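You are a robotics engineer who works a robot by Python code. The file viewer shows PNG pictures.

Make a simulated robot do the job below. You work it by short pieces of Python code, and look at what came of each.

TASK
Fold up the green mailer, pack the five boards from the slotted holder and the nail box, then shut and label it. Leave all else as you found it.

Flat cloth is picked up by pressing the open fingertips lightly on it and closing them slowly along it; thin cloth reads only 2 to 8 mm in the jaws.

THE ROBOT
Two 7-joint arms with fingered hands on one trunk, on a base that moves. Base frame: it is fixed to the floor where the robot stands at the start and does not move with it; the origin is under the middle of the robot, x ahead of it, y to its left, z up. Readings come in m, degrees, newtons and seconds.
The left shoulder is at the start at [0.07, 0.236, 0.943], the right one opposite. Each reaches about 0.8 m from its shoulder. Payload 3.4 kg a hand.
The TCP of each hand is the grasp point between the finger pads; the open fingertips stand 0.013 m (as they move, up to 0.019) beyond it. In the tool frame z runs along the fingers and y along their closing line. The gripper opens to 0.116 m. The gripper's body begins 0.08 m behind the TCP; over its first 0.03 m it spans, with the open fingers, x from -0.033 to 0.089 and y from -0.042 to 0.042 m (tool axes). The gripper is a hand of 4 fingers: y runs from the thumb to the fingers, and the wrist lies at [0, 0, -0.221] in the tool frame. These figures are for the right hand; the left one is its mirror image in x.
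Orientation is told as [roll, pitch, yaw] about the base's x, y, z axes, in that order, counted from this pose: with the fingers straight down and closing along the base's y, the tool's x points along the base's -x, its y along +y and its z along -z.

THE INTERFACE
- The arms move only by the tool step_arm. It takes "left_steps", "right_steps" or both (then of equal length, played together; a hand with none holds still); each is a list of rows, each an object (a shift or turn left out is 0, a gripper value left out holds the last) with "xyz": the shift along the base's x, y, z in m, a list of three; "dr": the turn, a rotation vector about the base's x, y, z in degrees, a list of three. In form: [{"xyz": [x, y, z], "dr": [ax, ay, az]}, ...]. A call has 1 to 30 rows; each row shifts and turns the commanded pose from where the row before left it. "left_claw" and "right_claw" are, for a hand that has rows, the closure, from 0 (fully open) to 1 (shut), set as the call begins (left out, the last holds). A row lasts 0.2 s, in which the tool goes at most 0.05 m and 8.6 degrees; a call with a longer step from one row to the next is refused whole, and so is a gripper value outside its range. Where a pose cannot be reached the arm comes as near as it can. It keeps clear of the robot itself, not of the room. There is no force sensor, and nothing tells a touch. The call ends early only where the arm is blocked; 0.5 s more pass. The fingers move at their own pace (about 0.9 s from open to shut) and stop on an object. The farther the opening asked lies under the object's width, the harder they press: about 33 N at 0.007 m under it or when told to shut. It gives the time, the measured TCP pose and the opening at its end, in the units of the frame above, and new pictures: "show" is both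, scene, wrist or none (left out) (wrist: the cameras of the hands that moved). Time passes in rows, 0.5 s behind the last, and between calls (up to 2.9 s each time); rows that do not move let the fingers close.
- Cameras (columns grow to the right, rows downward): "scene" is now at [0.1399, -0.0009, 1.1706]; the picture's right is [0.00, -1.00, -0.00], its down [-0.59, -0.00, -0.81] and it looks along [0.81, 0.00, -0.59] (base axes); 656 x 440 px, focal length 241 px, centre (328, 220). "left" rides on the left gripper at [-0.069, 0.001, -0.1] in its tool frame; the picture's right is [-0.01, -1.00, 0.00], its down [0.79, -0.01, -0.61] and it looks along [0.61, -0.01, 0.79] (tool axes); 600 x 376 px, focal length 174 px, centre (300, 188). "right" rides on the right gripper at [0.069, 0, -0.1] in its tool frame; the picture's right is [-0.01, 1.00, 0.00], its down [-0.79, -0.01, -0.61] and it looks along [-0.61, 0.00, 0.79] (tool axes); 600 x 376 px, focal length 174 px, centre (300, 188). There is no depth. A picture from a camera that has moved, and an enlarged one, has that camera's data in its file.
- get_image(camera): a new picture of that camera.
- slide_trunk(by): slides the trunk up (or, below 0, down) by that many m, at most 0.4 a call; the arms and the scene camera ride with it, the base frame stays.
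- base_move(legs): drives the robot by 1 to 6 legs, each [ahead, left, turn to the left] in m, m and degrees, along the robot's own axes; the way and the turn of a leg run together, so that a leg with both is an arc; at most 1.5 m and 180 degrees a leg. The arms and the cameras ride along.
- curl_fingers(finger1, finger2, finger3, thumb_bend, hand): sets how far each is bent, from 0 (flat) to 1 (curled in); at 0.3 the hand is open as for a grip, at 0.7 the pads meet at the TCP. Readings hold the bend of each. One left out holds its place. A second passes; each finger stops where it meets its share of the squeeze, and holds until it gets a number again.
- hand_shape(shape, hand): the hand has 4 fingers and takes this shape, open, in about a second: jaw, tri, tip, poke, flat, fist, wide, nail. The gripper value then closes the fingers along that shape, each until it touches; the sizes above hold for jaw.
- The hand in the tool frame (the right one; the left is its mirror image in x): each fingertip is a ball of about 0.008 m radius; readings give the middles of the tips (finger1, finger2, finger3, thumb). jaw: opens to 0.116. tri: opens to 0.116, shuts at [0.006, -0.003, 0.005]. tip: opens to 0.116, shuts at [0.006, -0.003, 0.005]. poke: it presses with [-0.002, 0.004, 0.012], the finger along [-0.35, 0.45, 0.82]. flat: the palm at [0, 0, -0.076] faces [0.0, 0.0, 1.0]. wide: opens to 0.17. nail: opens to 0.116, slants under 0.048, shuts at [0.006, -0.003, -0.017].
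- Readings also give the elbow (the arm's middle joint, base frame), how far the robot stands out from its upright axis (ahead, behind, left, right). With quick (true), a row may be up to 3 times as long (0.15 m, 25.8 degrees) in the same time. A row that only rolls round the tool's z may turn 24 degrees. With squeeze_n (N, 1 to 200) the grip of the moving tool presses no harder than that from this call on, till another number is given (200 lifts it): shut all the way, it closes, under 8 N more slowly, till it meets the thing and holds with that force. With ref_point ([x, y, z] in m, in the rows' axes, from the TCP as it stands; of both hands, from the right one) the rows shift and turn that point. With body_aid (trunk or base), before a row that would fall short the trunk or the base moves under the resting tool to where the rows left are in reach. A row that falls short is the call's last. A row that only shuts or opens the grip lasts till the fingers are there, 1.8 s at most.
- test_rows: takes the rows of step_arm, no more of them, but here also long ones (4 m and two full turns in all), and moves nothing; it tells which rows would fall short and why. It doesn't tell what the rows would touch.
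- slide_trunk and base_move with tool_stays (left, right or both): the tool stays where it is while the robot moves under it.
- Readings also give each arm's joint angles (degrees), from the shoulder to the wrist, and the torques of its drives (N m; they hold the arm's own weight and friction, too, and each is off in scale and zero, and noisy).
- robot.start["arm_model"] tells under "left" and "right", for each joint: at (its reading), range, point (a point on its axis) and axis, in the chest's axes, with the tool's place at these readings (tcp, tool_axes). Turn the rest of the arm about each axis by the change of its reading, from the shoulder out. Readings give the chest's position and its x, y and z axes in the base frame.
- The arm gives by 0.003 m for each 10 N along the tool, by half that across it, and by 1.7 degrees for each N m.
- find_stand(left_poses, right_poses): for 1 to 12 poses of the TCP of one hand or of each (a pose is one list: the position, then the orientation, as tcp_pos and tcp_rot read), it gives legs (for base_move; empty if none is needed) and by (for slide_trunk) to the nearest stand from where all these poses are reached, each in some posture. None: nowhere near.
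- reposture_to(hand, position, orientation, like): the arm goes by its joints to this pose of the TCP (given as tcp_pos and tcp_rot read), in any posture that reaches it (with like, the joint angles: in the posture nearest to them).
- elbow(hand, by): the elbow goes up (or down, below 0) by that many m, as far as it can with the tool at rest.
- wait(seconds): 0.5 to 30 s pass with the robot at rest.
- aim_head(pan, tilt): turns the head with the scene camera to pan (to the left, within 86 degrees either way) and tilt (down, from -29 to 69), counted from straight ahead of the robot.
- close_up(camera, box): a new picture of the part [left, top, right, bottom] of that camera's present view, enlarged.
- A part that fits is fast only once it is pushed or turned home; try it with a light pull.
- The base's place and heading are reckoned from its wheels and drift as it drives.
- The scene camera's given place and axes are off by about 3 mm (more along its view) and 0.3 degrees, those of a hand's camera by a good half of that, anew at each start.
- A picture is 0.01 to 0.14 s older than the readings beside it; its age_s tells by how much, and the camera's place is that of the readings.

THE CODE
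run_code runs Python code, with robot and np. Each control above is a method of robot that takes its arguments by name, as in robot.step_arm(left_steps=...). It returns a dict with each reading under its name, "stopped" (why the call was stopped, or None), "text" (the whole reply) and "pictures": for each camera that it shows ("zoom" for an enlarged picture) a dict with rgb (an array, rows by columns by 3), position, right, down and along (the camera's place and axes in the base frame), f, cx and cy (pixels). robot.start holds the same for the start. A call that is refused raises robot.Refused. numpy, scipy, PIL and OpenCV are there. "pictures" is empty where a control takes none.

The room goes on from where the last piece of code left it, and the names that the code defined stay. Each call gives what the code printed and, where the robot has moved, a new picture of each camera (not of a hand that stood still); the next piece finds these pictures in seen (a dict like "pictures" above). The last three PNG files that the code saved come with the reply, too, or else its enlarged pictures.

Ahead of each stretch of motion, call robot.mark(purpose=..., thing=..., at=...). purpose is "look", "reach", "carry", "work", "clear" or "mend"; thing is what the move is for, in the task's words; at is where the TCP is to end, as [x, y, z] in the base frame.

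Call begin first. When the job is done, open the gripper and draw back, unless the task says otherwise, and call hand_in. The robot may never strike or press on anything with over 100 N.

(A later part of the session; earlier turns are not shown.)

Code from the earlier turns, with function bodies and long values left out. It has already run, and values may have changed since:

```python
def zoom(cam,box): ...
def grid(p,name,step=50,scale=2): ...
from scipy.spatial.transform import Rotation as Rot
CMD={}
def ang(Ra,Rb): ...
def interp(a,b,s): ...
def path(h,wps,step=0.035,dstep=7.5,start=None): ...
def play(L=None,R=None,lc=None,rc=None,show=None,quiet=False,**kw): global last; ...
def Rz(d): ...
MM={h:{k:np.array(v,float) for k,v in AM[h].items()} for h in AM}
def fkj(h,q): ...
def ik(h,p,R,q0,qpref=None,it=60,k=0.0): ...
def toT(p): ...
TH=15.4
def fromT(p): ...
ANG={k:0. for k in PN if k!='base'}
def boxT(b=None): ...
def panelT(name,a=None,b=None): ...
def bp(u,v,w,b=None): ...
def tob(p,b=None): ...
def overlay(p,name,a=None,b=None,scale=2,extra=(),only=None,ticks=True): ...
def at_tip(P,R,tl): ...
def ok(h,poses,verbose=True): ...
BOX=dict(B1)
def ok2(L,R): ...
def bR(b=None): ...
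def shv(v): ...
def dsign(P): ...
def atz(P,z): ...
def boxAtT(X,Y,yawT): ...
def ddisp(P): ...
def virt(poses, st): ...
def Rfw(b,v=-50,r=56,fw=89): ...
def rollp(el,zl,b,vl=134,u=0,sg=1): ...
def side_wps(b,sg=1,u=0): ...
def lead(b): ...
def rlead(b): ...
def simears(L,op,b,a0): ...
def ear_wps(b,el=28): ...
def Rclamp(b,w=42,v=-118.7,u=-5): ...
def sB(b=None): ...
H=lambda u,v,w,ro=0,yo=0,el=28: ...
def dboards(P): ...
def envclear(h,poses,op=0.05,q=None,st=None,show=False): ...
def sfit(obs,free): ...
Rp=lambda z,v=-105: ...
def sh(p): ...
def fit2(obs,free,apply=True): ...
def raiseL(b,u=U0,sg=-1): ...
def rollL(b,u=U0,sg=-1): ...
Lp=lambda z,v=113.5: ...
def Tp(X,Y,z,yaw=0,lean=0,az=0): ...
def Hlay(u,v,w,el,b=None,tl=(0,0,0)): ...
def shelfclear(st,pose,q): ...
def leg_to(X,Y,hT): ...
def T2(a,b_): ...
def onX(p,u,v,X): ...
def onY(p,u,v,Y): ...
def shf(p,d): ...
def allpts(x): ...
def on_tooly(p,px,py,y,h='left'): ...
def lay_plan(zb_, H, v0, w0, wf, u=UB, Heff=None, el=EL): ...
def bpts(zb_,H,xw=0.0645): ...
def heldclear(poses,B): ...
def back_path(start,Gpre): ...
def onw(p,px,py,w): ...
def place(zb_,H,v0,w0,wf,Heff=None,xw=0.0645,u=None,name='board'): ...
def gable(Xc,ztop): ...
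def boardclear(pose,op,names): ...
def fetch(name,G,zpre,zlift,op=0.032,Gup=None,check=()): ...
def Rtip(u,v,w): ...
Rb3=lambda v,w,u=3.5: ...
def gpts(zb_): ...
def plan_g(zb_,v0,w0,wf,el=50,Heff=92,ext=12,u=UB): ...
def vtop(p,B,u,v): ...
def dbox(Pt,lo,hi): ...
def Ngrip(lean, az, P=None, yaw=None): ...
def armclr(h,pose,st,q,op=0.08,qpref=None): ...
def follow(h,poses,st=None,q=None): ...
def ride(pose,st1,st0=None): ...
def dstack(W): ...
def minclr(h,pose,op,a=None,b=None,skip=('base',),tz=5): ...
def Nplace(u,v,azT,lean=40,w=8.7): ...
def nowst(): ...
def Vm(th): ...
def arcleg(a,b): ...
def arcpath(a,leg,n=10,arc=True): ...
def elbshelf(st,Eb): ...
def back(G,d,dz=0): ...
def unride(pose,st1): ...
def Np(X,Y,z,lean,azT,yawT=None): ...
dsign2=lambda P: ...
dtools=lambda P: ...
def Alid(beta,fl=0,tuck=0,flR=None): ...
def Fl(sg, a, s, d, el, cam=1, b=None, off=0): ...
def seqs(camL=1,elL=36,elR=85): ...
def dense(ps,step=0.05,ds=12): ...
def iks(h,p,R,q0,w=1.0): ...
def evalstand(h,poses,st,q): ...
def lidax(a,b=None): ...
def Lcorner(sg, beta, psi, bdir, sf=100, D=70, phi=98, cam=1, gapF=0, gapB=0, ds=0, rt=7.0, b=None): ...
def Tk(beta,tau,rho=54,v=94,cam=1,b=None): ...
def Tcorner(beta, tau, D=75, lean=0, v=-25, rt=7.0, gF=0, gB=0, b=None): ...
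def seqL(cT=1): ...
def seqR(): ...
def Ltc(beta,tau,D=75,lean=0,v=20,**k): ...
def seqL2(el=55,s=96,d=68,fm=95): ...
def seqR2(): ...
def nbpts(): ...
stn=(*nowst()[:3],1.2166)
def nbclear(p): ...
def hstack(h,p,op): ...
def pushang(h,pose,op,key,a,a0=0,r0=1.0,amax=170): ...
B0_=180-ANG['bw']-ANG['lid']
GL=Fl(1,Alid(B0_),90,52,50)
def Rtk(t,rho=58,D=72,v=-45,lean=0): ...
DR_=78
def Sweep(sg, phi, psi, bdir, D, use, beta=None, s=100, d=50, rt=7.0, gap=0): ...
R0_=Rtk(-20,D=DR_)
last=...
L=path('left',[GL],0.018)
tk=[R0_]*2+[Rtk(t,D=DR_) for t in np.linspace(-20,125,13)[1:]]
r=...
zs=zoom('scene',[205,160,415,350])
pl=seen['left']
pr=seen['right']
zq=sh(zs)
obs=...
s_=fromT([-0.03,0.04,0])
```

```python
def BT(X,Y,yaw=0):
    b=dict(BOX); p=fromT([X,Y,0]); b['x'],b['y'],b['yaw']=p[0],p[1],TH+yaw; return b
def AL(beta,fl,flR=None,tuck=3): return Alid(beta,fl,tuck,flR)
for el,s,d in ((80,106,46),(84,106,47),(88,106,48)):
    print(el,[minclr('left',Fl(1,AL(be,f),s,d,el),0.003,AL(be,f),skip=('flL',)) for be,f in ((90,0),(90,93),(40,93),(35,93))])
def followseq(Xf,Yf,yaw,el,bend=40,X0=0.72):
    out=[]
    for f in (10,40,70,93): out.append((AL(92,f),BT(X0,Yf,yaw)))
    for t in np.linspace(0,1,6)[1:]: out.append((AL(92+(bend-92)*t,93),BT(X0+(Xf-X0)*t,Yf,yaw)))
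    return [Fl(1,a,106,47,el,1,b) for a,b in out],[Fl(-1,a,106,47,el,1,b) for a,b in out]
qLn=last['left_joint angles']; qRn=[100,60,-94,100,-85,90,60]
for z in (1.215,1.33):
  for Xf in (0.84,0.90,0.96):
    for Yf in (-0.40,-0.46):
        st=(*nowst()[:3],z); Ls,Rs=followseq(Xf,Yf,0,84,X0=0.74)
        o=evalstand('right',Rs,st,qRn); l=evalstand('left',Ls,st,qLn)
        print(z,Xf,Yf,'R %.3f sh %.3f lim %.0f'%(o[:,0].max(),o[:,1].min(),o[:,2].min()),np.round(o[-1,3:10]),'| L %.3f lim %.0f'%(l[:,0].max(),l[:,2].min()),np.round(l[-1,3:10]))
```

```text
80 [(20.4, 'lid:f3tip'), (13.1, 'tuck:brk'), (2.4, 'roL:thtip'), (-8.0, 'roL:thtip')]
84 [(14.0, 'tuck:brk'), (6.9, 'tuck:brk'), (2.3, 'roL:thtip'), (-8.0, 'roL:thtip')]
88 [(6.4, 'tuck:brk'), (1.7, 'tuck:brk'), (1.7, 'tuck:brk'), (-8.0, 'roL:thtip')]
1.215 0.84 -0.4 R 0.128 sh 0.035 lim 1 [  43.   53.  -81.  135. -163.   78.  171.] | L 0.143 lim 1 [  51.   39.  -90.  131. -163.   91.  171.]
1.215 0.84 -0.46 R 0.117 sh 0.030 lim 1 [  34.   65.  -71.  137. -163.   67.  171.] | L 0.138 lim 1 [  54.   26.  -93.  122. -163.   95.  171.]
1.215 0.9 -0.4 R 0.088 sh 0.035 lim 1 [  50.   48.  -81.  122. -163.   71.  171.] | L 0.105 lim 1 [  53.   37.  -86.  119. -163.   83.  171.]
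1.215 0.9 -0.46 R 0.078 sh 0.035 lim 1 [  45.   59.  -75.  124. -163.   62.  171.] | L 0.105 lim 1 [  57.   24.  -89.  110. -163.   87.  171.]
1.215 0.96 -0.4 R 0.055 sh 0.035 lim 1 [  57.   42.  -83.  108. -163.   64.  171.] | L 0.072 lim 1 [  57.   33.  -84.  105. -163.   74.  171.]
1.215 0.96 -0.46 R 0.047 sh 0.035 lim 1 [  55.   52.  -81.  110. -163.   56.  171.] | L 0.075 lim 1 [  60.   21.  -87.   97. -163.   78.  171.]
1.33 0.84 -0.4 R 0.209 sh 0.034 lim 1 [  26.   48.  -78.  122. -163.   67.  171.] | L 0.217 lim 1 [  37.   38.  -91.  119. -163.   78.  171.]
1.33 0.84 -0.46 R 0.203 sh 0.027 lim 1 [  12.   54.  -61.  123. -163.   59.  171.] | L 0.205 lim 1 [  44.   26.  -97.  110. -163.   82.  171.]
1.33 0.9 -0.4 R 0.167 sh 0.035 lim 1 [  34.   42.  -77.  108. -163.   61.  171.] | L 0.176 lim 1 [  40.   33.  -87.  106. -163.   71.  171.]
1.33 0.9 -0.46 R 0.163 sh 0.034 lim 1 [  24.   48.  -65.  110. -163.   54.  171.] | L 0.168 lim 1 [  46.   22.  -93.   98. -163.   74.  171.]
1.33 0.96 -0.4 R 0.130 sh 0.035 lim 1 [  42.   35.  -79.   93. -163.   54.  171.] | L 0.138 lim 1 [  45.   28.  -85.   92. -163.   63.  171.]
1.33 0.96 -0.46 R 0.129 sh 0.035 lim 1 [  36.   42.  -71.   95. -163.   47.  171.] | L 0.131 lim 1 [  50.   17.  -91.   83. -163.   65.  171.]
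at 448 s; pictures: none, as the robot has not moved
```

```python
for z in (1.12,1.05,0.98):
  for Xf in (0.84,0.90,0.96):
    for Yf in (-0.42,):
      for bend in (42,):
        st=(*nowst()[:3],z); Ls,Rs=followseq(Xf,Yf,0,84,bend=bend,X0=0.76)
        o=evalstand('right',Rs,st,qRn); l=evalstand('left',Ls,st,qLn)
        print(z,Xf,Yf,'R %.3f sh %.3f lim %.0f'%(o[:,0].max(),o[:,1].min(),o[:,2].min()),np.round(o[3,3:10]),np.round(o[-1,3:10]),'\n       L %.3f lim %.0f'%(l[:,0].max(),l[:,2].min()),np.round(l[3,3:10]),np.round(l[-1,3:10]))
```

```text
1.12 0.84 -0.42 R 0.014 sh 0.035 lim 1 [112.  44. -99. 105. -76.  90. 151.] [  59.   59.  -76.  142. -163.   83.  171.] 
       L 0.115 lim 1 [ 121.   25. -109.   99.  -66.   81.  163.] [  58.   31.  -78.  132. -163.  104.  171.]
1.12 0.9 -0.42 R 0.005 sh 0.035 lim 1 [112.  44. -99. 105. -76.  90. 151.] [  69.   55.  -82.  129. -157.   75.  171.] 
       L 0.079 lim 1 [ 121.   25. -109.   99.  -66.   81.  163.] [  62.   31.  -76.  121. -163.   95.  171.]
1.12 0.96 -0.42 R 0.000 sh 0.035 lim 2 [112.  44. -99. 105. -76.  90. 151.] [  78.   49.  -89.  115. -153.   67.  170.] 
       L 0.055 lim 1 [ 121.   25. -109.   99.  -66.   81.  163.] [  68.   29.  -78.  109. -161.   85.  171.]
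1.05 0.84 -0.42 R 0.023 sh 0.035 lim 1 [ 127.   40. -106.   98.  -65.   92.  146.] [  86.   60.  -85.  143. -143.   84.  171.] 
       L 0.276 lim 1 [ 131.   23. -110.   92.  -57.   86.  158.] [ 169.  -22. -134.  139.  -23.    7.  171.]
1.05 0.9 -0.42 R 0.010 sh 0.035 lim 1 [ 127.   40. -106.   98.  -65.   92.  146.] [  93.   56.  -92.  131. -142.   76.  171.] 
       L 0.109 lim 1 [ 131.   23. -110.   92.  -57.   86.  158.] [  81.   32.  -81.  123. -148.   97.  171.]
1.05 0.96 -0.42 R 0.003 sh 0.035 lim 1 [ 127.   40. -106.   98.  -65.   92.  146.] [  99.   49.  -99.  117. -138.   67.  171.] 
       L 0.063 lim 1 [ 131.   23. -110.   92.  -57.   86.  158.] [  84.   30.  -83.  110. -147.   87.  171.]
0.98 0.84 -0.42 R 0.032 sh 0.035 lim 1 [ 140.   34. -114.   89.  -53.   95.  139.] [ 122.   59. -103.  141. -122.   78.  171.] 
       L 0.162 lim 1 [ 141.   18. -115.   82.  -46.   91.  150.] [ 156.   17. -127.  131. -103.   59.  171.]
0.98 0.9 -0.42 R 0.017 sh 0.035 lim 1 [ 140.   34. -114.   89.  -53.   95.  139.] [ 123.   53. -109.  129. -124.   70.  171.] 
       L 0.081 lim 1 [ 141.   18. -115.   82.  -46.   91.  150.] [ 120.   31. -104.  121. -121.   82.  171.]
0.98 0.96 -0.42 R 0.005 sh 0.035 lim 1 [ 140.   34. -114.   89.  -53.   95.  139.] [ 124.   45. -115.  115. -122.   61.  171.] 
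       L 0.047 lim 1 [ 141.   18. -115.   82.  -46.   91.  150.] [ 116.   29. -104.  108. -123.   76.  171.]
at 448 s; pictures: none, as the robot has not moved
```

```python
def swivel(h,pose,st,q,dz,n=40):
    c=np.r_[fromT([st[0],st[1],0])[:2],st[3]]; C=Rz(TH+st[2]); p,R=C.T@(pose[0]-c),C.T@pose[1]
    q,e,pts=ik(h,p,R,q); z0=pts[3][2]; lo,hi=MM[h]['range'].T
    for i in range(n):
        P,Rr,pts,J=fkj(h,q)
        if abs(pts[3][2]-z0)>=abs(dz): break
        nv=np.linalg.svd(J)[2][-1]; dzz=fkj(h,q+nv*0.5)[2][3][2]-pts[3][2]
        q2,e2,pts2=ik(h,p,R,q+nv*np.sign(dzz)*np.sign(dz)*4,it=8)
        if e2>0.002 or np.minimum(q2-lo,hi-q2).min()<4: break
        q=q2
    return q,pts[3][2]-z0
for z in (1.215,1.30,1.38,1.43):
  for Xf in (0.84,0.90):
    st=(*nowst()[:3],z); Ls,Rs=followseq(Xf,-0.42,0,84,bend=42,X0=0.74)
    for dz in (-0.12,-0.2):
        qr,dr=swivel('right',Rs[0],st,qRn,dz); ql,dl=swivel('left',Ls[0],st,qLn,dz)
        o=evalstand('right',Rs,st,qr); l=evalstand('left',Ls,st,ql)
        print(z,Xf,'dz %.2f %.2f'%(dr,dl),'R %.3f sh %.3f lim %.0f'%(o[:,0].max(),o[:,1].min(),o[:,2].min()),np.round(o[-1,3:10]),np.round(o[-1,10:],2),'| L %.3f lim %.0f'%(l[:,0].max(),l[:,2].min()),np.round(l[-1,3:10]),np.round(l[-1,10:],2))
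```

```text
1.215 0.84 dz -0.12 -0.13 R 0.102 sh 0.035 lim 1 [  41.   57.  -77.  135. -163.   75.  171.] [ 0.52 -0.81  1.09] | L 0.121 lim 1 [  52.   34.  -89.  127. -163.   93.  171.] [0.62 0.   1.07]
1.215 0.84 dz -0.12 -0.15 R 0.102 sh 0.035 lim 1 [  41.   57.  -77.  135. -163.   75.  171.] [ 0.52 -0.81  1.09] | L 0.121 lim 1 [  52.   34.  -89.  127. -163.   93.  171.] [0.62 0.   1.07]
1.215 0.9 dz -0.12 -0.13 R 0.066 sh 0.035 lim 1 [  49.   51.  -77.  122. -163.   69.  171.] [ 0.55 -0.79  1.09] | L 0.086 lim 1 [  55.   32.  -85.  115. -163.   85.  171.] [ 0.63 -0.01  1.08]
1.215 0.9 dz -0.12 -0.15 R 0.066 sh 0.035 lim 1 [  49.   51.  -77.  122. -163.   69.  171.] [ 0.55 -0.79  1.09] | L 0.086 lim 1 [  55.   32.  -85.  115. -163.   85.  171.] [ 0.63 -0.01  1.08]
1.3 0.84 dz -0.12 -0.12 R 0.168 sh 0.034 lim 1 [  28.   52.  -74.  126. -163.   68.  171.] [ 0.49 -0.8   1.14] | L 0.177 lim 1 [  44.   34.  -92.  119. -163.   83.  171.] [0.6  0.   1.12]
1.3 0.84 dz -0.17 -0.19 R 0.168 sh 0.033 lim 1 [  28.   52.  -74.  126. -163.   68.  171.] [ 0.49 -0.8   1.14] | L 0.177 lim 1 [  44.   34.  -92.  119. -163.   83.  171.] [0.6  0.   1.12]
1.3 0.9 dz -0.12 -0.12 R 0.126 sh 0.035 lim 1 [  38.   47.  -77.  113. -163.   62.  171.] [ 0.53 -0.78  1.14] | L 0.138 lim 1 [  47.   31.  -88.  107. -163.   76.  171.] [ 0.61 -0.01  1.13]
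1.3 0.9 dz -0.17 -0.19 R 0.126 sh 0.035 lim 1 [  37.   47.  -76.  113. -163.   62.  171.] [ 0.53 -0.78  1.14] | L 0.138 lim 1 [  47.   31.  -88.  107. -163.   76.  171.] [ 0.61 -0.01  1.13]
1.38 0.84 dz -0.12 -0.13 R 0.213 sh 0.032 lim 1 [  18.   46.  -70.  114. -163.   60.  171.] [ 0.47 -0.77  1.18] | L 0.218 lim 1 [  34.   32.  -91.  109. -163.   74.  171.] [ 0.57 -0.01  1.18]
1.38 0.84 dz -0.19 -0.20 R 0.214 sh 0.032 lim 1 [  17.   46.  -70.  114. -163.   60.  171.] [ 0.47 -0.77  1.18] | L 0.218 lim 1 [  34.   32.  -91.  109. -163.   74.  171.] [ 0.57 -0.01  1.18]
1.38 0.9 dz -0.12 -0.13 R 0.173 sh 0.035 lim 1 [  27.   40.  -72.  100. -163.   54.  171.] [ 0.51 -0.75  1.18] | L 0.178 lim 1 [  39.   27.  -88.   95. -163.   66.  171.] [ 0.59 -0.03  1.18]
1.38 0.9 dz -0.19 -0.20 R 0.174 sh 0.035 lim 1 [  27.   40.  -72.  100. -163.   54.  171.] [ 0.51 -0.75  1.18] | L 0.178 lim 1 [  39.   27.  -88.   95. -163.   66.  171.] [ 0.59 -0.03  1.18]
1.43 0.84 dz -0.12 -0.12 R 0.238 sh 0.031 lim 1 [  11.   39.  -65.  105. -163.   54.  171.] [ 0.46 -0.75  1.21] | L 0.239 lim 1 [  29.   29.  -89.  100. -163.   67.  171.] [ 0.55 -0.02  1.21]
1.43 0.84 dz -0.17 -0.19 R 0.238 sh 0.031 lim 1 [  11.   39.  -65.  105. -163.   54.  171.] [ 0.46 -0.75  1.21] | L 0.239 lim 1 [  29.   29.  -89.  100. -163.   67.  171.] [ 0.55 -0.02  1.21]
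1.43 0.9 dz -0.12 -0.12 R 0.200 sh 0.035 lim 1 [  21.   33.  -68.   91. -163.   48.  171.] [ 0.5  -0.73  1.21] | L 0.198 lim 1 [  34.   23.  -86.   86. -163.   60.  171.] [ 0.58 -0.05  1.21]
1.43 0.9 dz -0.17 -0.19 R 0.200 sh 0.035 lim 1 [  21.   33.  -68.   91. -163.   48.  171.] [ 0.5  -0.73  1.21] | L 0.198 lim 1 [  34.   23.  -86.   86. -163.   60.  171.] [ 0.58 -0.05  1.21]
at 448 s; pictures: none, as the robot has not moved
```

```python
Rw,tw=panelT('flL'); print('left tips on flap',[np.round(Rw.T@(np.array(last['left_tcp_pos'])+CMD['left'][1]@np.array(t)-tw)*1000-[162,110,0]) for t in last['left_fingertips']])
def SweepB(sg,phi,psi,bdir,D,use,beta,s=100,d=50,b=None,rt=7.0,gap=0):
    R,h0=lidax(Alid(beta),b); e1,e2,e3=R[:,0],sg*R[:,1],R[:,2]; ps,ph=np.radians(psi),np.radians(phi); o=3+rt+gap
    F=h0+(s*e1+(110+d*np.cos(ph)+o*np.sin(ph))*e2+(d*np.sin(ph)-o*np.cos(ph))*e3)/1000
    y=np.cos(ps)*e3+np.sin(ps)*e2; M=F+y*D/2000*(1 if use=='back' else -1)
    bd=boxT(b)[0]@np.array([bdir[0],sg*bdir[1],bdir[2]]); z=-(bd-y*(bd@y)); z/=np.linalg.norm(z)
    x=np.cross(y,z); outw=1 if x@(e2-e1)>0 else -1; x=x*outw*(-1 if sg>0 else 1); Rr=np.c_[x,np.cross(z,x),z]
    return at_tip(M,Rr,(0.019*sg,0,0.005))
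def TkR(beta,tau,rho=56,v=97,cam=1,b=None):
    # right hand pinches the tuck's right edge with one finger pair; the other pair stands beyond the tuck's end
    Rw,tw=panelT('tuck',Alid(beta,90,tau),b); z=np.array([0,1.,0]); x=np.array([1.,0,0])*cam; R=Rw@np.c_[x,np.cross(z,x),z]
    return at_tip(Rw@np.array([(315+rho)/1000,-v/1000,-0.0015])+tw,R,(-0.019*cam,0,0.005))
def plan_all(b,cT=-1):
    Rs=[Fl(-1,AL(92,f),106,47,82,1,b) for f in (0,35,70,96)]+[Fl(-1,AL(be,96),106,47,82,1,b) for be in (80,68,55,43)]
    Rt=[TkR(47,t,cam=cT,b=b) for t in (0,30,60,92)]
    Ls=[Fl(1,AL(92,f),90,52,50,1,b) for f in (30,55)]+[SweepB(1,96,30,(0.15,0.64,0.76),62,'back',be,103,46,b) for be in (92,75,58,43)]
    Lv=[Tcorner(*c,v=10,b=b) for c in ((47,92,75,0),(35,100,75,5),(21,100,75,10))]
    return Rs,Rt,Ls,Lv
for z in (1.215,1.12):
  for X,Y,yw in ((0.80,-0.44,10),(0.80,-0.44,20),(0.80,-0.44,30),(0.80,-0.38,20),(0.84,-0.42,10),(0.77,-0.44,25)):
    b=BT(X,Y,yw); st=(*nowst()[:3],z); Rs,Rt,Ls,Lv=plan_all(b)
    o=evalstand('right',Rs,st,qRn); l=evalstand('left',dense(Ls+Lv,0.08,25),st,qLn)
    ts=[evalstand('right',dense([Rs[-1]]+plan_all(b,c)[1],0.08,25),st,o[-1,3:10]) for c in (1,-1)]
    print(z,X,Y,yw,'R %.3f sh %.3f lim %.0f'%(o[:,0].max(),o[:,1].min(),o[:,2].min()),np.round(o[-1,3:10]),'| tuck',['%.3f lim %.0f'%(t[:,0].max(),t[:,2].min()) for t in ts],'| L %.3f lim %.0f'%(l[:,0].max(),l[:,2].min()))
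```

```text
left tips on flap [array([78., 65.,  4.]), array([103.,  37.,   6.]), array([102.,  37.,  -7.]), array([78., 65., -7.])]
1.215 0.8 -0.44 10 R 0.099 sh 0.029 lim 1 [  39.   70.  -77.  140. -163.   59.  171.] | tuck ['0.101 lim 1', '0.101 lim 1'] | L 0.000 lim 13
1.215 0.8 -0.44 20 R 0.065 sh 0.029 lim 1 [  49.   73.  -84.  134. -163.   43.  169.] | tuck ['0.039 lim 1', '0.043 lim 1'] | L 0.000 lim 2
1.215 0.8 -0.44 30 R 0.007 sh 0.030 lim 1 [  58.   74.  -90.  126. -163.   28.  156.] | tuck ['0.037 lim 1', '0.088 lim 1'] | L 0.005 lim 1
1.215 0.8 -0.38 20 R 0.076 sh 0.035 lim 1 [  49.   61.  -84.  133. -163.   55.  169.] | tuck ['0.069 lim 1', '0.069 lim 1'] | L 0.000 lim 4
1.215 0.84 -0.42 10 R 0.077 sh 0.035 lim 1 [  46.   61.  -79.  131. -163.   60.  171.] | tuck ['0.079 lim 1', '0.079 lim 1'] | L 0.000 lim 19
1.215 0.77 -0.44 25 R 0.068 sh 0.026 lim 1 [  50.   78.  -86.  136. -163.   37.  167.] | tuck ['0.033 lim 1', '0.066 lim 1'] | L 0.012 lim 1
1.12 0.8 -0.44 10 R 0.048 sh 0.030 lim 1 [  81.   76. -100.  143. -160.   63.  171.] | tuck ['0.047 lim 1', '0.088 lim 1'] | L 0.000 lim 13
1.12 0.8 -0.44 20 R 0.000 sh 0.028 lim 2 [  93.   79. -110.  142. -154.   46.  164.] | tuck ['0.000 lim 2', '0.091 lim 1'] | L 0.000 lim 1
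1.12 0.8 -0.44 30 R 0.791 sh 0.033 lim 1 [  97.   71. -108.  143. -144.   55. -171.] | tuck ['0.614 lim 1', '0.693 lim 1'] | L 0.039 lim 1
1.12 0.8 -0.38 20 R 0.000 sh 0.035 lim 1 [  82.   65.  -99.  142. -157.   59.  171.] | tuck ['0.000 lim 2', '0.004 lim 1'] | L 0.000 lim 3
1.12 0.84 -0.42 10 R 0.009 sh 0.035 lim 1 [  76.   66.  -92.  139. -158.   65.  171.] | tuck ['0.000 lim 4', '0.057 lim 1'] | L 0.000 lim 20
1.12 0.77 -0.44 25 R 0.021 sh 0.024 lim 1 [  97.   84. -114.  143. -151.   41.  157.] | tuck ['0.021 lim 1', '0.021 lim 1'] | L 0.061 lim 1
at 448 s; pictures: none, as the robot has not moved
```

```python
LCr=[(92,20,(0.15,0.62,0.77)),(75,28,(0.15,0.62,0.77)),(55,38,(0.15,0.62,0.77)),(35,48,(0.15,0.62,0.77))]
for z in (1.215,1.12):
  for X,Y,yw in ((0.76,-0.44,0),(0.80,-0.44,0),(0.80,-0.38,0),(0.80,-0.44,-12),(0.80,-0.42,10),(0.83,-0.42,0)):
    b=BT(X,Y,yw); st=(*nowst()[:3],z)
    Rs=[Fl(-1,AL(92,f),106,47,78,1,b) for f in (0,35,70,112)]+[Lcorner(-1,*c,b=b) for c in LCr]
    o=evalstand('right',dense(Rs,0.08,25),st,qRn); s='%.3f %.2f %.2f %d R %.3f sh %.3f lim %.0f'%(z,X,Y,yw,o[:,0].max(),o[:,1].min(),o[:,2].min())
    for c in (1,-1):
        Rt=[TkR(44,t,cam=c,b=b) for t in (0,30,60,95)]
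        t=evalstand('right',dense([Rs[-1]]+Rt,0.08,20),st,o[-1,3:10]); s+='\n      cam %d turn %.0f: %.3f sh %.3f lim %.0f minq6 %.0f'%(c,ang(Rs[-1][1],Rt[0][1]),t[:,0].max(),t[:,1].min(),t[:,2].min(),np.abs(t[:,8]).min())+str(np.round(t[-1,3:10]))
    print(s)
```

```text
1.215 0.76 -0.44 0 R 0.024 sh 0.035 lim 1
      cam 1 turn 164: 0.648 sh -0.042 lim 1 minq6 33[   4.   -1.   30.   84.  -81.  114. -171.]
      cam -1 turn 53: 0.014 sh 0.022 lim 1 minq6 64[  15.   68.  -52.   95.  -16.   70. -171.]
1.215 0.80 -0.44 0 R 0.000 sh 0.035 lim 1
      cam 1 turn 164: 0.700 sh -0.005 lim 1 minq6 36[  23.    6.   25.   52.  -83.  114. -171.]
      cam -1 turn 53: 0.000 sh 0.025 lim 3 minq6 67[  21.   61.  -51.   87.  -20.   73. -169.]
1.215 0.80 -0.38 0 R 0.026 sh 0.035 lim 1
      cam 1 turn 164: 0.633 sh 0.006 lim 1 minq6 29[   1.   -1.   18.   94.  -90.  110. -171.]
      cam -1 turn 53: 0.000 sh 0.026 lim 11 minq6 56[  14.   54.  -43.   93.  -30.   66. -161.]
1.215 0.80 -0.44 -12 R 0.059 sh 0.035 lim 1
      cam 1 turn 164: 0.717 sh 0.006 lim 1 minq6 16[ 50.  74. -98. 102.  11.  56. -15.]
      cam -1 turn 53: 0.013 sh 0.017 lim 1 minq6 50[  -2.   66.  -36.  102.  -16.   57. -171.]
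1.215 0.80 -0.42 10 R 0.000 sh 0.035 lim 10
      cam 1 turn 164: 0.780 sh 0.027 lim 1 minq6 51[  40.   10.   15.   13.  -82.  114. -171.]
      cam -1 turn 53: 0.000 sh 0.031 lim 10 minq6 78[  29.   50.  -49.   74.  -30.   87. -162.]
1.215 0.83 -0.42 0 R 0.000 sh 0.035 lim 4
      cam 1 turn 164: 0.649 sh 0.023 lim 1 minq6 37[  13.    3.   21.   77.  -89.  114. -171.]
      cam -1 turn 53: 0.000 sh 0.028 lim 10 minq6 65[  21.   53.  -45.   82.  -28.   74. -162.]
1.120 0.76 -0.44 0 R 0.009 sh 0.035 lim 1
      cam 1 turn 164: 0.548 sh -0.075 lim 1 minq6 40[ 152.  146. -146.  133.  -74.   79. -171.]
      cam -1 turn 53: 0.009 sh -0.000 lim 1 minq6 65[  55.   84.  -88.  110.   -2.   66. -171.]
1.120 0.80 -0.44 0 R 0.000 sh 0.035 lim 5
      cam 1 turn 164: 0.572 sh 0.004 lim 1 minq6 41[  20.   -4.   33.   85.  -78.  114. -171.]
      cam -1 turn 53: 0.000 sh 0.022 lim 6 minq6 65[  44.   76.  -71.  102.   -6.   67. -166.]
1.120 0.80 -0.38 0 R 0.008 sh 0.035 lim 1
      cam 1 turn 164: 0.554 sh 0.023 lim 1 minq6 33[  10.   -7.   23.  103.  -87.  114. -171.]
      cam -1 turn 53: 0.000 sh 0.025 lim 13 minq6 54[  31.   69.  -56.  108.  -15.   58. -159.]
1.120 0.80 -0.44 -12 R 0.044 sh 0.035 lim 1
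      cam 1 turn 164: 0.515 sh -0.075 lim 1 minq6 26[ 152.  146. -146.  135.  -75.   65. -171.]
      cam -1 turn 53: 0.044 sh -0.013 lim 1 minq6 48[  62.   86.  -98.  118.    8.   51. -171.]
1.120 0.80 -0.42 10 R 0.000 sh 0.035 lim 11
      cam 1 turn 164: 0.724 sh 0.027 lim 1 minq6 53[  51.    8.   23.   14.  -78.  114. -171.]
      cam -1 turn 53: 0.000 sh 0.029 lim 16 minq6 76[  41.   63.  -60.   90.  -17.   79. -156.]
1.120 0.83 -0.42 0 R 0.000 sh 0.035 lim 7
      cam 1 turn 164: 0.581 sh 0.024 lim 1 minq6 41[  24.   -2.   27.   80.  -83.  114. -171.]
      cam -1 turn 53: 0.000 sh 0.026 lim 14 minq6 62[  35.   67.  -57.   97.  -14.   66. -158.]
at 448 s; pictures: none, as the robot has not moved
```

```python
bnow=dict(BOX); bet0=180-ANG['bw']-ANG['lid']; anow=dict(ANG)
a0=Alid(bet0,ANG['flL'],3,-2)
GR=Fl(-1,a0,105,47,82,1,bnow); preR=back(GR,0.048)
Rb=bR(); ub=Rb[:,0]; vb=Rb[:,1]
w=[(CMD['right'][0]+ub*0.02-vb*0.015+[0,0,0.008],interp(CMD['right'],GR,0.2)[1],0.02),(preR[0]+ub*0.05+vb*0.01,interp(CMD['right'],GR,0.9)[1],0.035),preR+(0.028,)]
RR=path('right',w)+path('right',[GR],0.018,start=preR)
o=follow('right',RR)
for p,x in zip(RR,o): print(np.round(tob(p[0])),x[0],x[1],x[2],x[3],minclr('right',p,0.045,a0),minclr('right',p,0.045,anow)[0])
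print(ok('right',RR))
```

```text
[156. -43. 223.] [ 96.  35. -91. 103. -84.  90.  68.] [ 0.64  -0.736  1.24 ] 0.035 0.0 (8.1, 'tuck:f2prox') 10.8
[166. -51. 227.] [ 96.  37. -91. 103. -84.  90.  69.] [ 0.634 -0.744  1.241] 0.035 0.0 (18.3, 'tuck:f2prox') 21.2
[158. -76. 230.] [ 97.  44. -90. 110. -84.  89.  74.] [ 0.615 -0.77   1.24 ] 0.035 0.0 (11.2, 'tuck:f2prox') 14.5
[ 151. -102.  233.] [ 97.  50. -90. 117. -84.  88.  78.] [ 0.593 -0.793  1.239] 0.035 0.0 (4.4, 'tuck:f2prox') 8.1
[ 144. -128.  236.] [ 97.  57. -89. 123. -83.  88.  82.] [ 0.567 -0.815  1.238] 0.035 0.0 (9.9, 'tuck:f2prox') 11.9
[ 136. -154.  239.] [ 98.  65. -89. 128. -83.  87.  84.] [ 0.538 -0.833  1.235] 0.035 0.0 (16.4, 'flR:f2tip') 16.4
[ 111. -159.  239.] [ 98.  67. -88. 134. -82.  87.  89.] [ 0.53  -0.838  1.235] 0.034 0.0 (11.3, 'flR:f2tip') 11.3
[  86. -164.  239.] [ 99.  68. -88. 139. -82.  86.  95.] [ 0.522 -0.841  1.235] 0.033 0.0 (27.6, 'flR:f2tip') 27.6
[  86. -162.  224.] [ 97.  68. -90. 140. -85.  85.  95.] [ 0.524 -0.841  1.231] 0.034 0.0 (21.4, 'flR:f2tip') 21.4
[  87. -160.  208.] [ 95.  68. -91. 140. -88.  83.  95.] [ 0.527 -0.84   1.226] 0.034 0.0 (21.0, 'flR:f1tip') 21.0
[  87. -158.  192.] [ 93.  67. -93. 140. -91.  81.  96.] [ 0.529 -0.839  1.221] 0.034 0.0 (17.9, 'tuck:brk') 19.1
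True
at 448 s; pictures: scene
```

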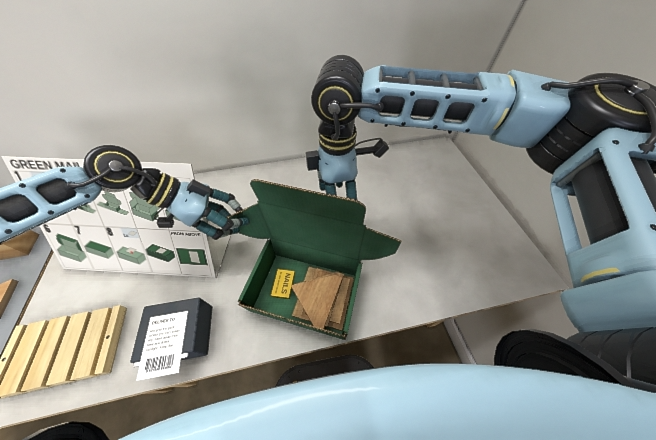

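```python
w=[(CMD['right'][0]+ub*0.026-vb*0.012+[0,0,0.008],interp(CMD['right'],GR,0.25)[1],0.016),(preR[0]+ub*0.066+vb*0.004+[0,0,0.004],interp(CMD['right'],GR,0.9)[1],0.04),(preR[0]+[0,0,0.004],preR[1],0.035)]
RR=path('right',w); print([minclr('right',p,0.05,a0)[0] for p in RR])
if ok('right',RR):
    robot.mark(purpose='mend',thing='mailer (turned on the table): right lid flap',at=[float(x) for x in GR[0]])
    r=play(R=RR,rc=1-0.05/0.116,show='both'); pr=r['pictures']['right']; overlay(pr,'r.png',a=a0,only=['tuck','lid','flR','roR','fw'])
    zs=zoom('scene',[205,160,415,350]); overlay(sh(zs),'z.png',a=a0,only=['lid','tuck','flL','flR','fw','bw','roL','roR'])
```

```text
[10.4, 23.6, 17.7, 16.1, 30.4, 15.6, 31.8]
t 450.5 stopped None
left [ 0.8342 -0.0245  0.979 ] [6.6, 39.4, 109.5] err mm [-0.4  1.   0.1] deg 0.5 open 0.0 elb [0.5386, 0.2476, 1.2031] q [86.3, 62.0, -97.1, 106.3, -59.5, 57.2, 35.7]
right [ 0.7947 -0.3427  1.0457] [-1.1, -8.0, 80.1] err mm [ 1.3  2.  -1.4] deg 0.1 open 0.0503 elb [0.7322, -0.6716, 1.2361] q [98.4, 66.5, -87.0, 138.9, -81.6, 86.7, 95.9]
chest [0.4302, -0.2525, 1.2154]
at 451 s; pictures: scene, right, r.png, z.png
```

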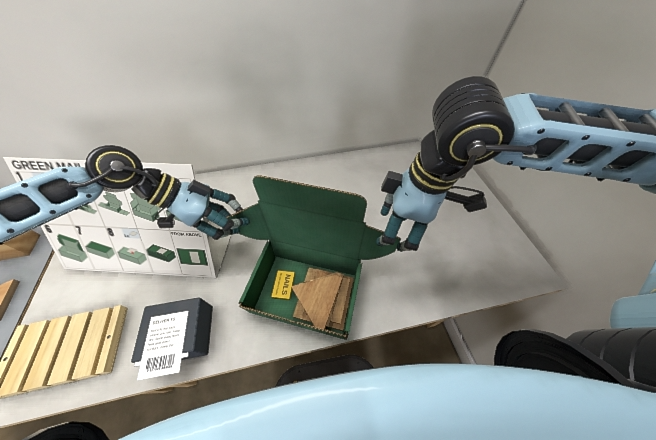

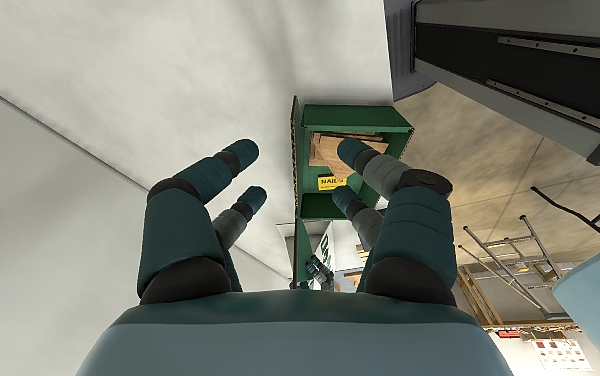

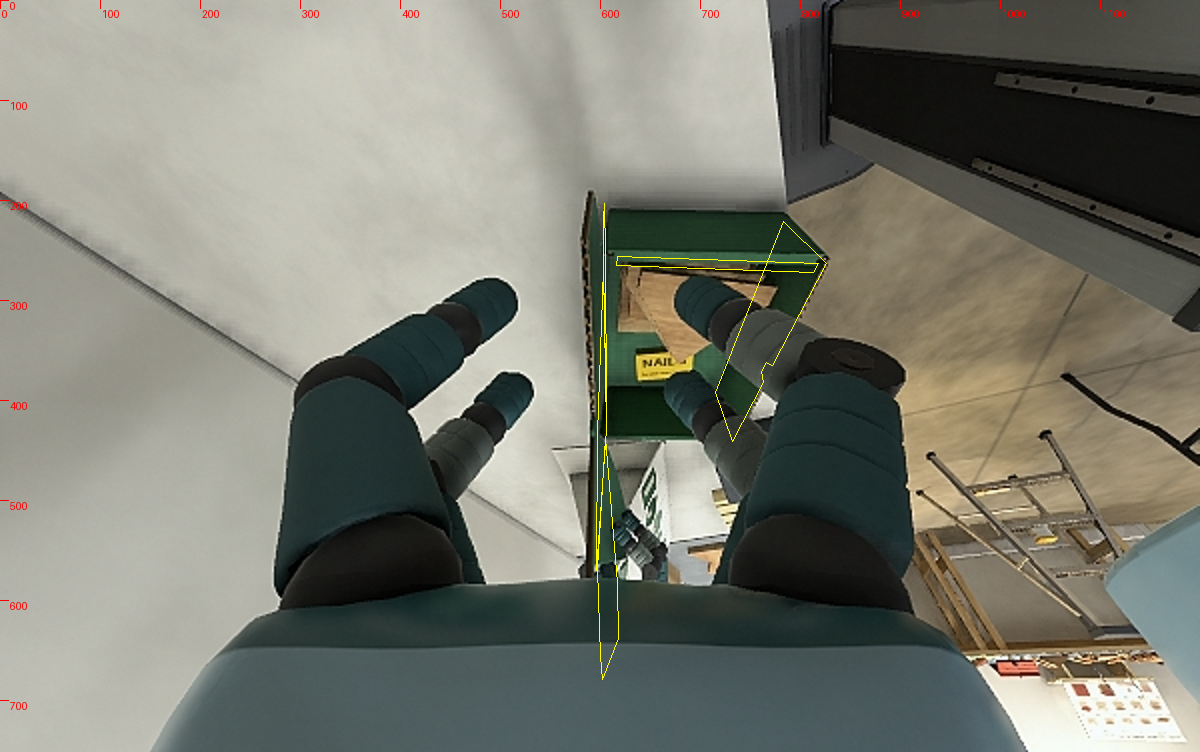

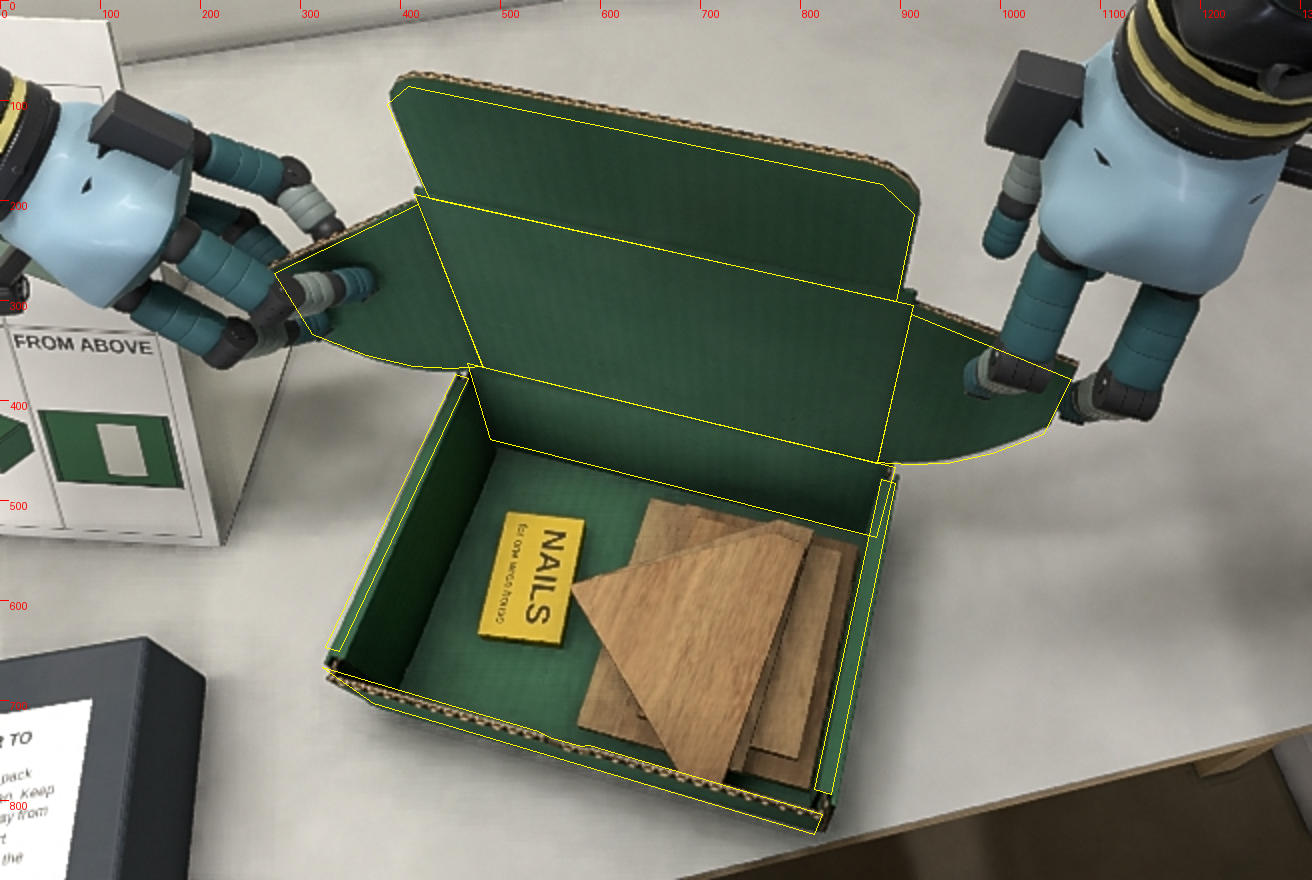

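```python
zq=sh(zs)
obs=[(zq,'fw',-161.5,119.5,330,677),(zq,'fw',-161.5,-119.5,824,818),(zq,'lid',162,110,479,369),(zq,'lid',162,-110,882,461),(zq,'lid',315,110,417,190),(zq,'lid',315,-110,915,293),
(zq,'flR',282,-181,1076,366),(zq,'tuck',392,90,411,78),(zq,'tuck',392,-90,893,168),(zq,'base',78.5,113,499,443),(zq,'flL',282,181,273,272),(pr,'flR',229,-181,593,192),(pr,'fw',-161.5,-119.5,826,259)]
a,b,_=fit2(obs,['x','y','yaw','lid','tuck','flL','flR'])
bet0=180-ANG['bw']-ANG['lid']; print(toT([BOX['x'],BOX['y'],0]),BOX['yaw']-TH,bet0)
GR2=Fl(-1,ANG,105,47,82,1); print(np.round((GR2[0]-GR[0])*1000,1),ang(GR2[1],GR[1]))
Rw,tw=panelT('flL'); print('left tips on flap',[np.round(Rw.T@(np.array(last['left_tcp_pos'])+CMD['left'][1]@np.array(t)-tw)*1000-[162,110,0]) for t in last['left_fingertips']])
GL2=Fl(1,ANG,90,51,50,1); print(np.round((GL2[0]-CMD['left'][0])*1000,1),ang(GL2[1],CMD['left'][1]))
```

```text
{'x': 0.7429, 'y': -0.1676, 'yaw': -11.3, 'lid': 3.5, 'tuck': 3.4, 'flL': 30.6, 'flR': -2.7} res [1.9 3.5 2.2 1.8 0.6 1.2 0.9 1.6 1.6 2.9 1.3 4.4 0.8]
[ 0.6717 -0.3589  0.    ] -26.69823382019947 90.65429953916332
[ 5.7 -1.7 -0.1] 2.3692938465638145
left tips on flap [array([78., 66.,  5.]), array([103.,  38.,   6.]), array([103.,  38.,  -6.]), array([78., 66., -7.])]
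[-1.5  0.4  0.8] 5.853364046577118
at 451 s; pictures: none, as the robot has not moved
```

```python
for el,s,d in ((82,105,47),(76,104,47),(72,102,47)):
    print(el,[(f,minclr('right',Fl(-1,AL(92,55,f,2),s,d,el),0.0,AL(92,55,f,2),skip=('flR',))) for f in (100,108,115,122)])
GR2=Fl(-1,ANG,104,46,76,1); print(follow('right',path('right',[GR2],0.02))[-1])
BTG=BT(0.80,-0.42,8); b1=dict(BOX); a1=dict(ANG); t1=toT([BOX['x'],BOX['y'],0])
def cfg(t,fR=112):
    e=t; m=min(1,t*1.15)
    b=BT(t1[0]+(0.80-t1[0])*m,t1[1]+(-0.42-t1[1])*m,(b1['yaw']-TH)*(1-m)+8*m)
    a=Alid(bet0+(92-bet0)*t,a1['flL']+(55-a1['flL'])*t,2,a1['flR']+(fR-a1['flR'])*max(0,(t-0.15)/0.85)); return a,b
ts=np.linspace(0,1,17)[1:]
Lm=[Fl(1,cfg(t)[0],90,51.5,50,1,cfg(t)[1]) for t in ts]; Rm=[Fl(-1,cfg(t)[0],104,46,76,1,cfg(t)[1]) for t in ts]
q=last['left_joint angles']; o=evalstand('right',[GR2]+Rm,stn,last['right_joint angles'])
for i,(l,rr) in enumerate(zip(Lm,Rm)):
    q,e,c,d,E,Wr=armclr('left',l,stn,q,op=0.003)
    if i%3==0: print(i,'sign',c[0],np.round(q),np.round(o[i+1,:10],2),round(ang(rr[1],Rm[i-1][1]),1))
print(ok2(Lm,path('right',[GR2],0.02)+Rm))
```

```text
82 [(100, (9.7, 'tuck:brk')), (108, (8.2, 'tuck:brk')), (115, (4.2, 'lid:f2prox')), (122, (-1.7, 'lid:f2prox'))]
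76 [(100, (19.0, 'lid:f2tip')), (108, (14.4, 'lid:f2prox')), (115, (8.5, 'lid:f2prox')), (122, (2.3, 'lid:f2prox'))]
72 [(100, (19.4, 'lid:f2tip')), (108, (17.5, 'lid:f2prox')), (115, (11.4, 'lid:f2prox')), (122, (5.0, 'lid:f2prox'))]
(array([ 90.,  73., -92., 139., -90.,  75.,  88.]), array([ 0.503, -0.85 ,  1.216]), np.float64(0.032), np.float64(0.0))
0 sign 0.033 [  88.   66. -100.  114.  -69.   48.   47.] [  0.     0.03   9.14  90.05  71.24 -91.88 134.86 -88.6   74.86  82.45] 82.5
3 sign 0.031 [  90.   68. -102.  120.  -81.   42.   67.] [  0.     0.04  17.66  90.21  66.68 -91.84 126.34 -88.52  74.96  84.57] 5.9
6 sign 0.035 [  92.   67. -105.  124.  -98.   40.   93.] [  0.     0.04  22.53  90.8   61.51 -92.26 121.47 -92.41  75.33 103.3 ] 5.9
9 sign 0.042 [  91.   65. -105.  128. -115.   43.  120.] [  0.     0.04  29.24  91.42  54.16 -92.75 114.76 -95.9   77.03 122.2 ] 5.9
12 sign 0.054 [  90.   59. -103.  130. -128.   52.  143.] [  0.     0.04  32.18  91.92  45.   -93.25 105.29 -98.33  79.74 139.82] 5.9
15 sign 0.061 [  89.   55. -102.  130. -132.   58.  154.] [   0.      0.04    7.32   90.59   36.36  -91.64   99.   -101.52   86.1
  164.68] 8.4
True
at 451 s; pictures: scene
```

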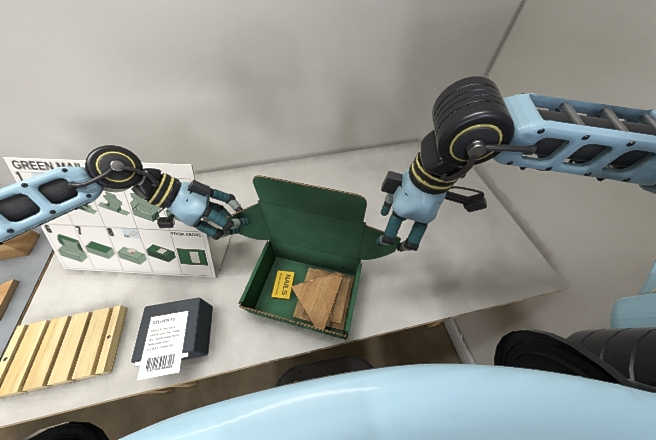

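```python
r=play(R=path('right',[GR2],0.02),quiet=True); print(np.round((np.array(r['right_tcp_pos'])-GR2[0])*1000,1))
r=play(R=[GR2],rc=1.0,quiet=True); print(r['right_fingertips'])
if not r['stopped'] and ok2(Lm,Rm):
    robot.mark(purpose='mend',thing='mailer: back from the edge, side flaps folded in',at=[float(x) for x in Rm[-1][0]])
    r=play(L=Lm[:8],R=Rm[:8],show='both'); print(r['left_fingertips'],r['right_fingertips'])
    a,b=cfg(ts[7]); zs=zoom('scene',[205,130,435,335]); overlay(sh(zs),'z.png',a=a,b=b,only=['lid','tuck','flL','flR','fw','bw','roL','roR'])
```

```text
[ 0.3 -0.5 -1.3]
[[0.0188, 0.0044, 0.0057], [-0.0183, 0.0043, 0.0039], [-0.0191, -0.0068, 0.0042], [0.0184, -0.009, 0.0042]]
Traceback (most recent call last):
  File "code308", line 5, in <module>
    r=play(L=Lm[:8],R=Rm[:8],show='both'); print(r['left_fingertips'],r['right_fingertips'])
  File "code13", line 46, in play
    last=robot.step_arm(**a)
Refused: row 1 steps farther than a row can; nothing moved
at 454 s; pictures: scene, right
```

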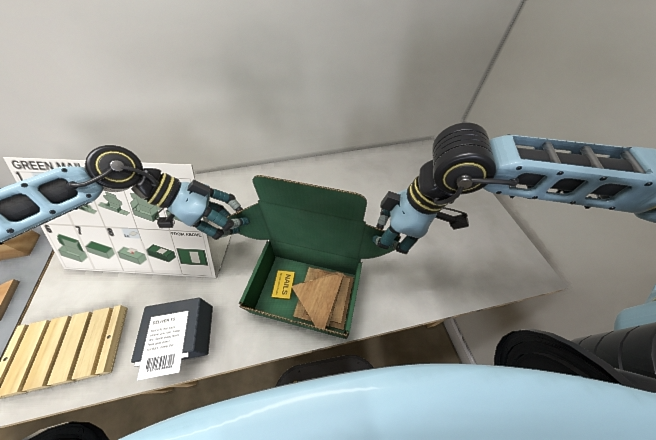

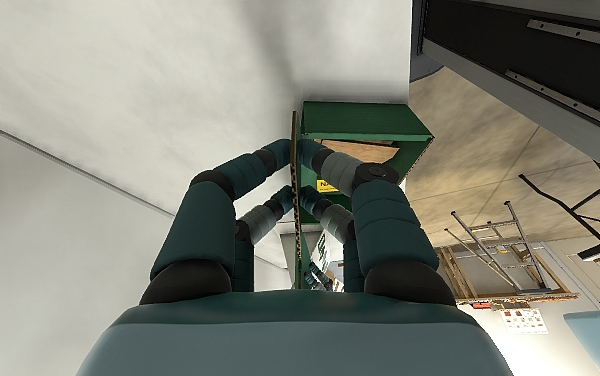

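```python
GL2=Fl(1,a1,90,51.5,50,1,b1); dR=GL2[1].T@CMD['left'][1]; dP=CMD['left'][0]-GL2[0]
def blend(P,k):
    return (P[0]+dP*k,P[1]@Rot.from_rotvec(Rot.from_matrix(dR).as_rotvec()*k).as_matrix())
ts=np.linspace(0,1,18)[1:]
Lm=[blend(Fl(1,cfg(t)[0],90,51.5,50,1,cfg(t)[1]),max(0,1-t/0.45)) for t in ts]; Rm=[Fl(-1,cfg(t)[0],104,46,76,1,cfg(t)[1]) for t in ts]
mx=lambda P,h:max(ang(a[1],b[1]) for a,b in zip([CMD[h]]+P[:-1],P)); print(mx(Lm,'left'),mx(Rm,'right'))
if max(mx(Lm,'left'),mx(Rm,'right'))<8.5 and ok2(Lm,Rm):
    r=play(L=Lm[:9],R=Rm[:9],show='both'); print(r['left_fingertips'],r['right_fingertips'])
    a,b=cfg(ts[8]); zs=zoom('scene',[205,130,435,335]); overlay(sh(zs),'z.png',a=a,b=b,only=['lid','tuck','flL','flR','fw','bw','roL','roR'])
```

```text
4.309978300710463 7.938519737980652
t 456.4 stopped None
left [ 0.8529 -0.0254  0.9827] [1.5, 38.6, 144.0] err mm [-0.2  0.1  2.4] deg 0.6 open 0.0 elb [0.5149, 0.2595, 1.2118] q [91.7, 67.3, -103.4, 126.3, -104.3, 42.0, 104.0]
right [ 0.9053 -0.3136  0.9944] [0.8, -12.7, 51.3] err mm [-0.4  0.2 -0.8] deg 0.3 open 0.0012 elb [0.7629, -0.638, 1.2191] q [92.0, 57.3, -92.6, 118.6, -93.9, 76.5, 113.4]
chest [0.4294, -0.2539, 1.2133]
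[[-0.0185, 0.0073, 0.0038], [0.0189, 0.0075, 0.0026], [0.0192, -0.005, 0.003], [-0.0192, -0.0054, 0.0044]] [[0.0188, 0.0033, 0.0038], [-0.0183, 0.0043, 0.0039], [-0.0191, -0.0068, 0.0042], [0.0184, -0.009, 0.0042]]
at 456 s; pictures: scene, right, left, z.png
```

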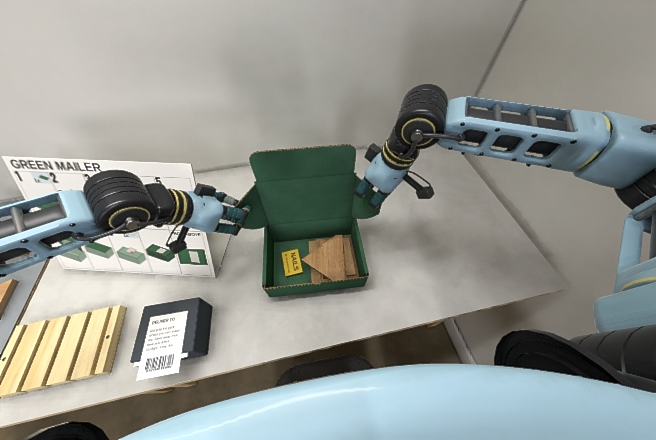

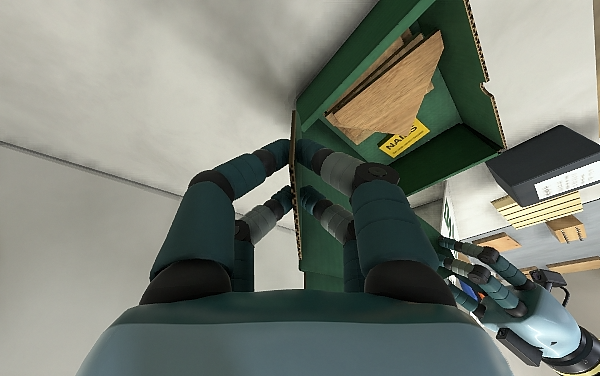

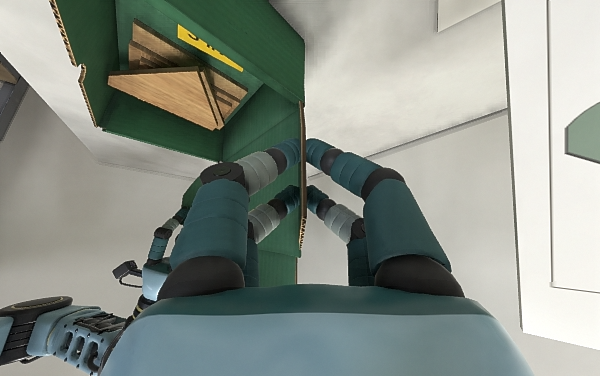

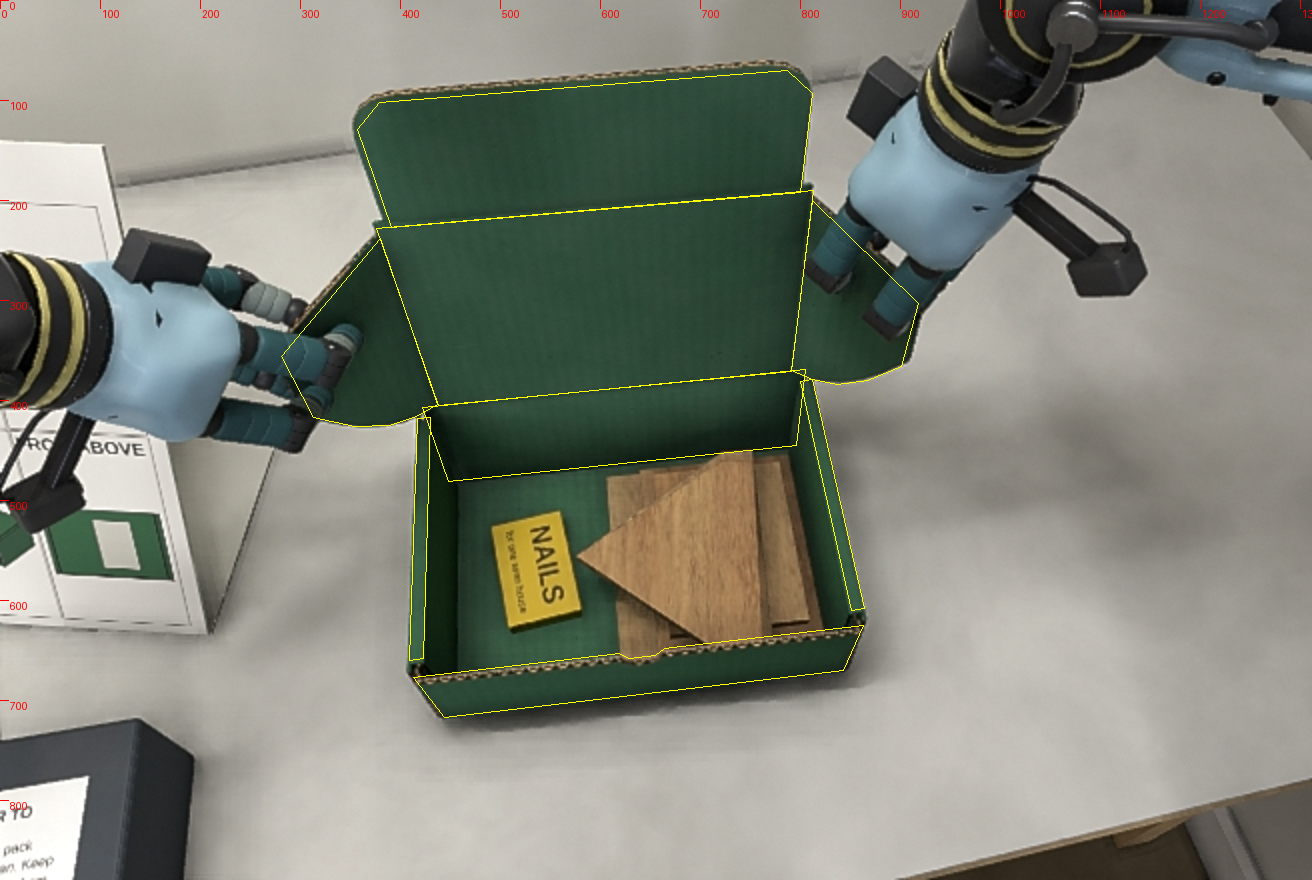

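```python
r=play(L=Lm[9:],R=Rm[9:],show='both'); print(r['left_fingertips'],r['right_fingertips'])
a,b=cfg(1.0); BOX.update(b); ANG.update(a)
zs=zoom('scene',[205,115,435,320]); overlay(sh(zs),'z.png',only=['lid','tuck','flL','flR','fw','bw','roL','roR'])
overlay(r['pictures']['right'],'r.png',only=['flR','lid','roR','roL','fw']); overlay(r['pictures']['left'],'l.png',only=['flL','flR','lid','roR','roL','fw'])
```

```text
t 458.6 stopped None
left [ 0.8662 -0.0441  0.9819] [1.5, 37.8, 168.9] err mm [-1.5 -0.5  1. ] deg 0.7 open 0.0 elb [0.5668, 0.237, 1.2065] q [89.9, 56.2, -101.4, 130.6, -130.4, 58.5, 152.1]
right [ 0.9597 -0.262   0.9953] [-1.1, -12.1, 1.5] err mm [-2.  -1.5 -0.6] deg 0.4 open 0.0014 elb [0.8112, -0.5468, 1.2261] q [93.7, 35.6, -94.5, 99.2, -99.5, 85.1, 165.8]
chest [0.4293, -0.2531, 1.2128]
[[-0.0187, 0.0067, 0.0034], [0.0189, 0.0075, 0.0026], [0.0187, -0.0051, 0.0044], [-0.0192, -0.0054, 0.0044]] [[0.0188, 0.0033, 0.0038], [-0.0183, 0.0043, 0.0039], [-0.0191, -0.0068, 0.0042], [0.0184, -0.009, 0.0042]]
at 459 s; pictures: scene, right, left, z.png, r.png, l.png
```

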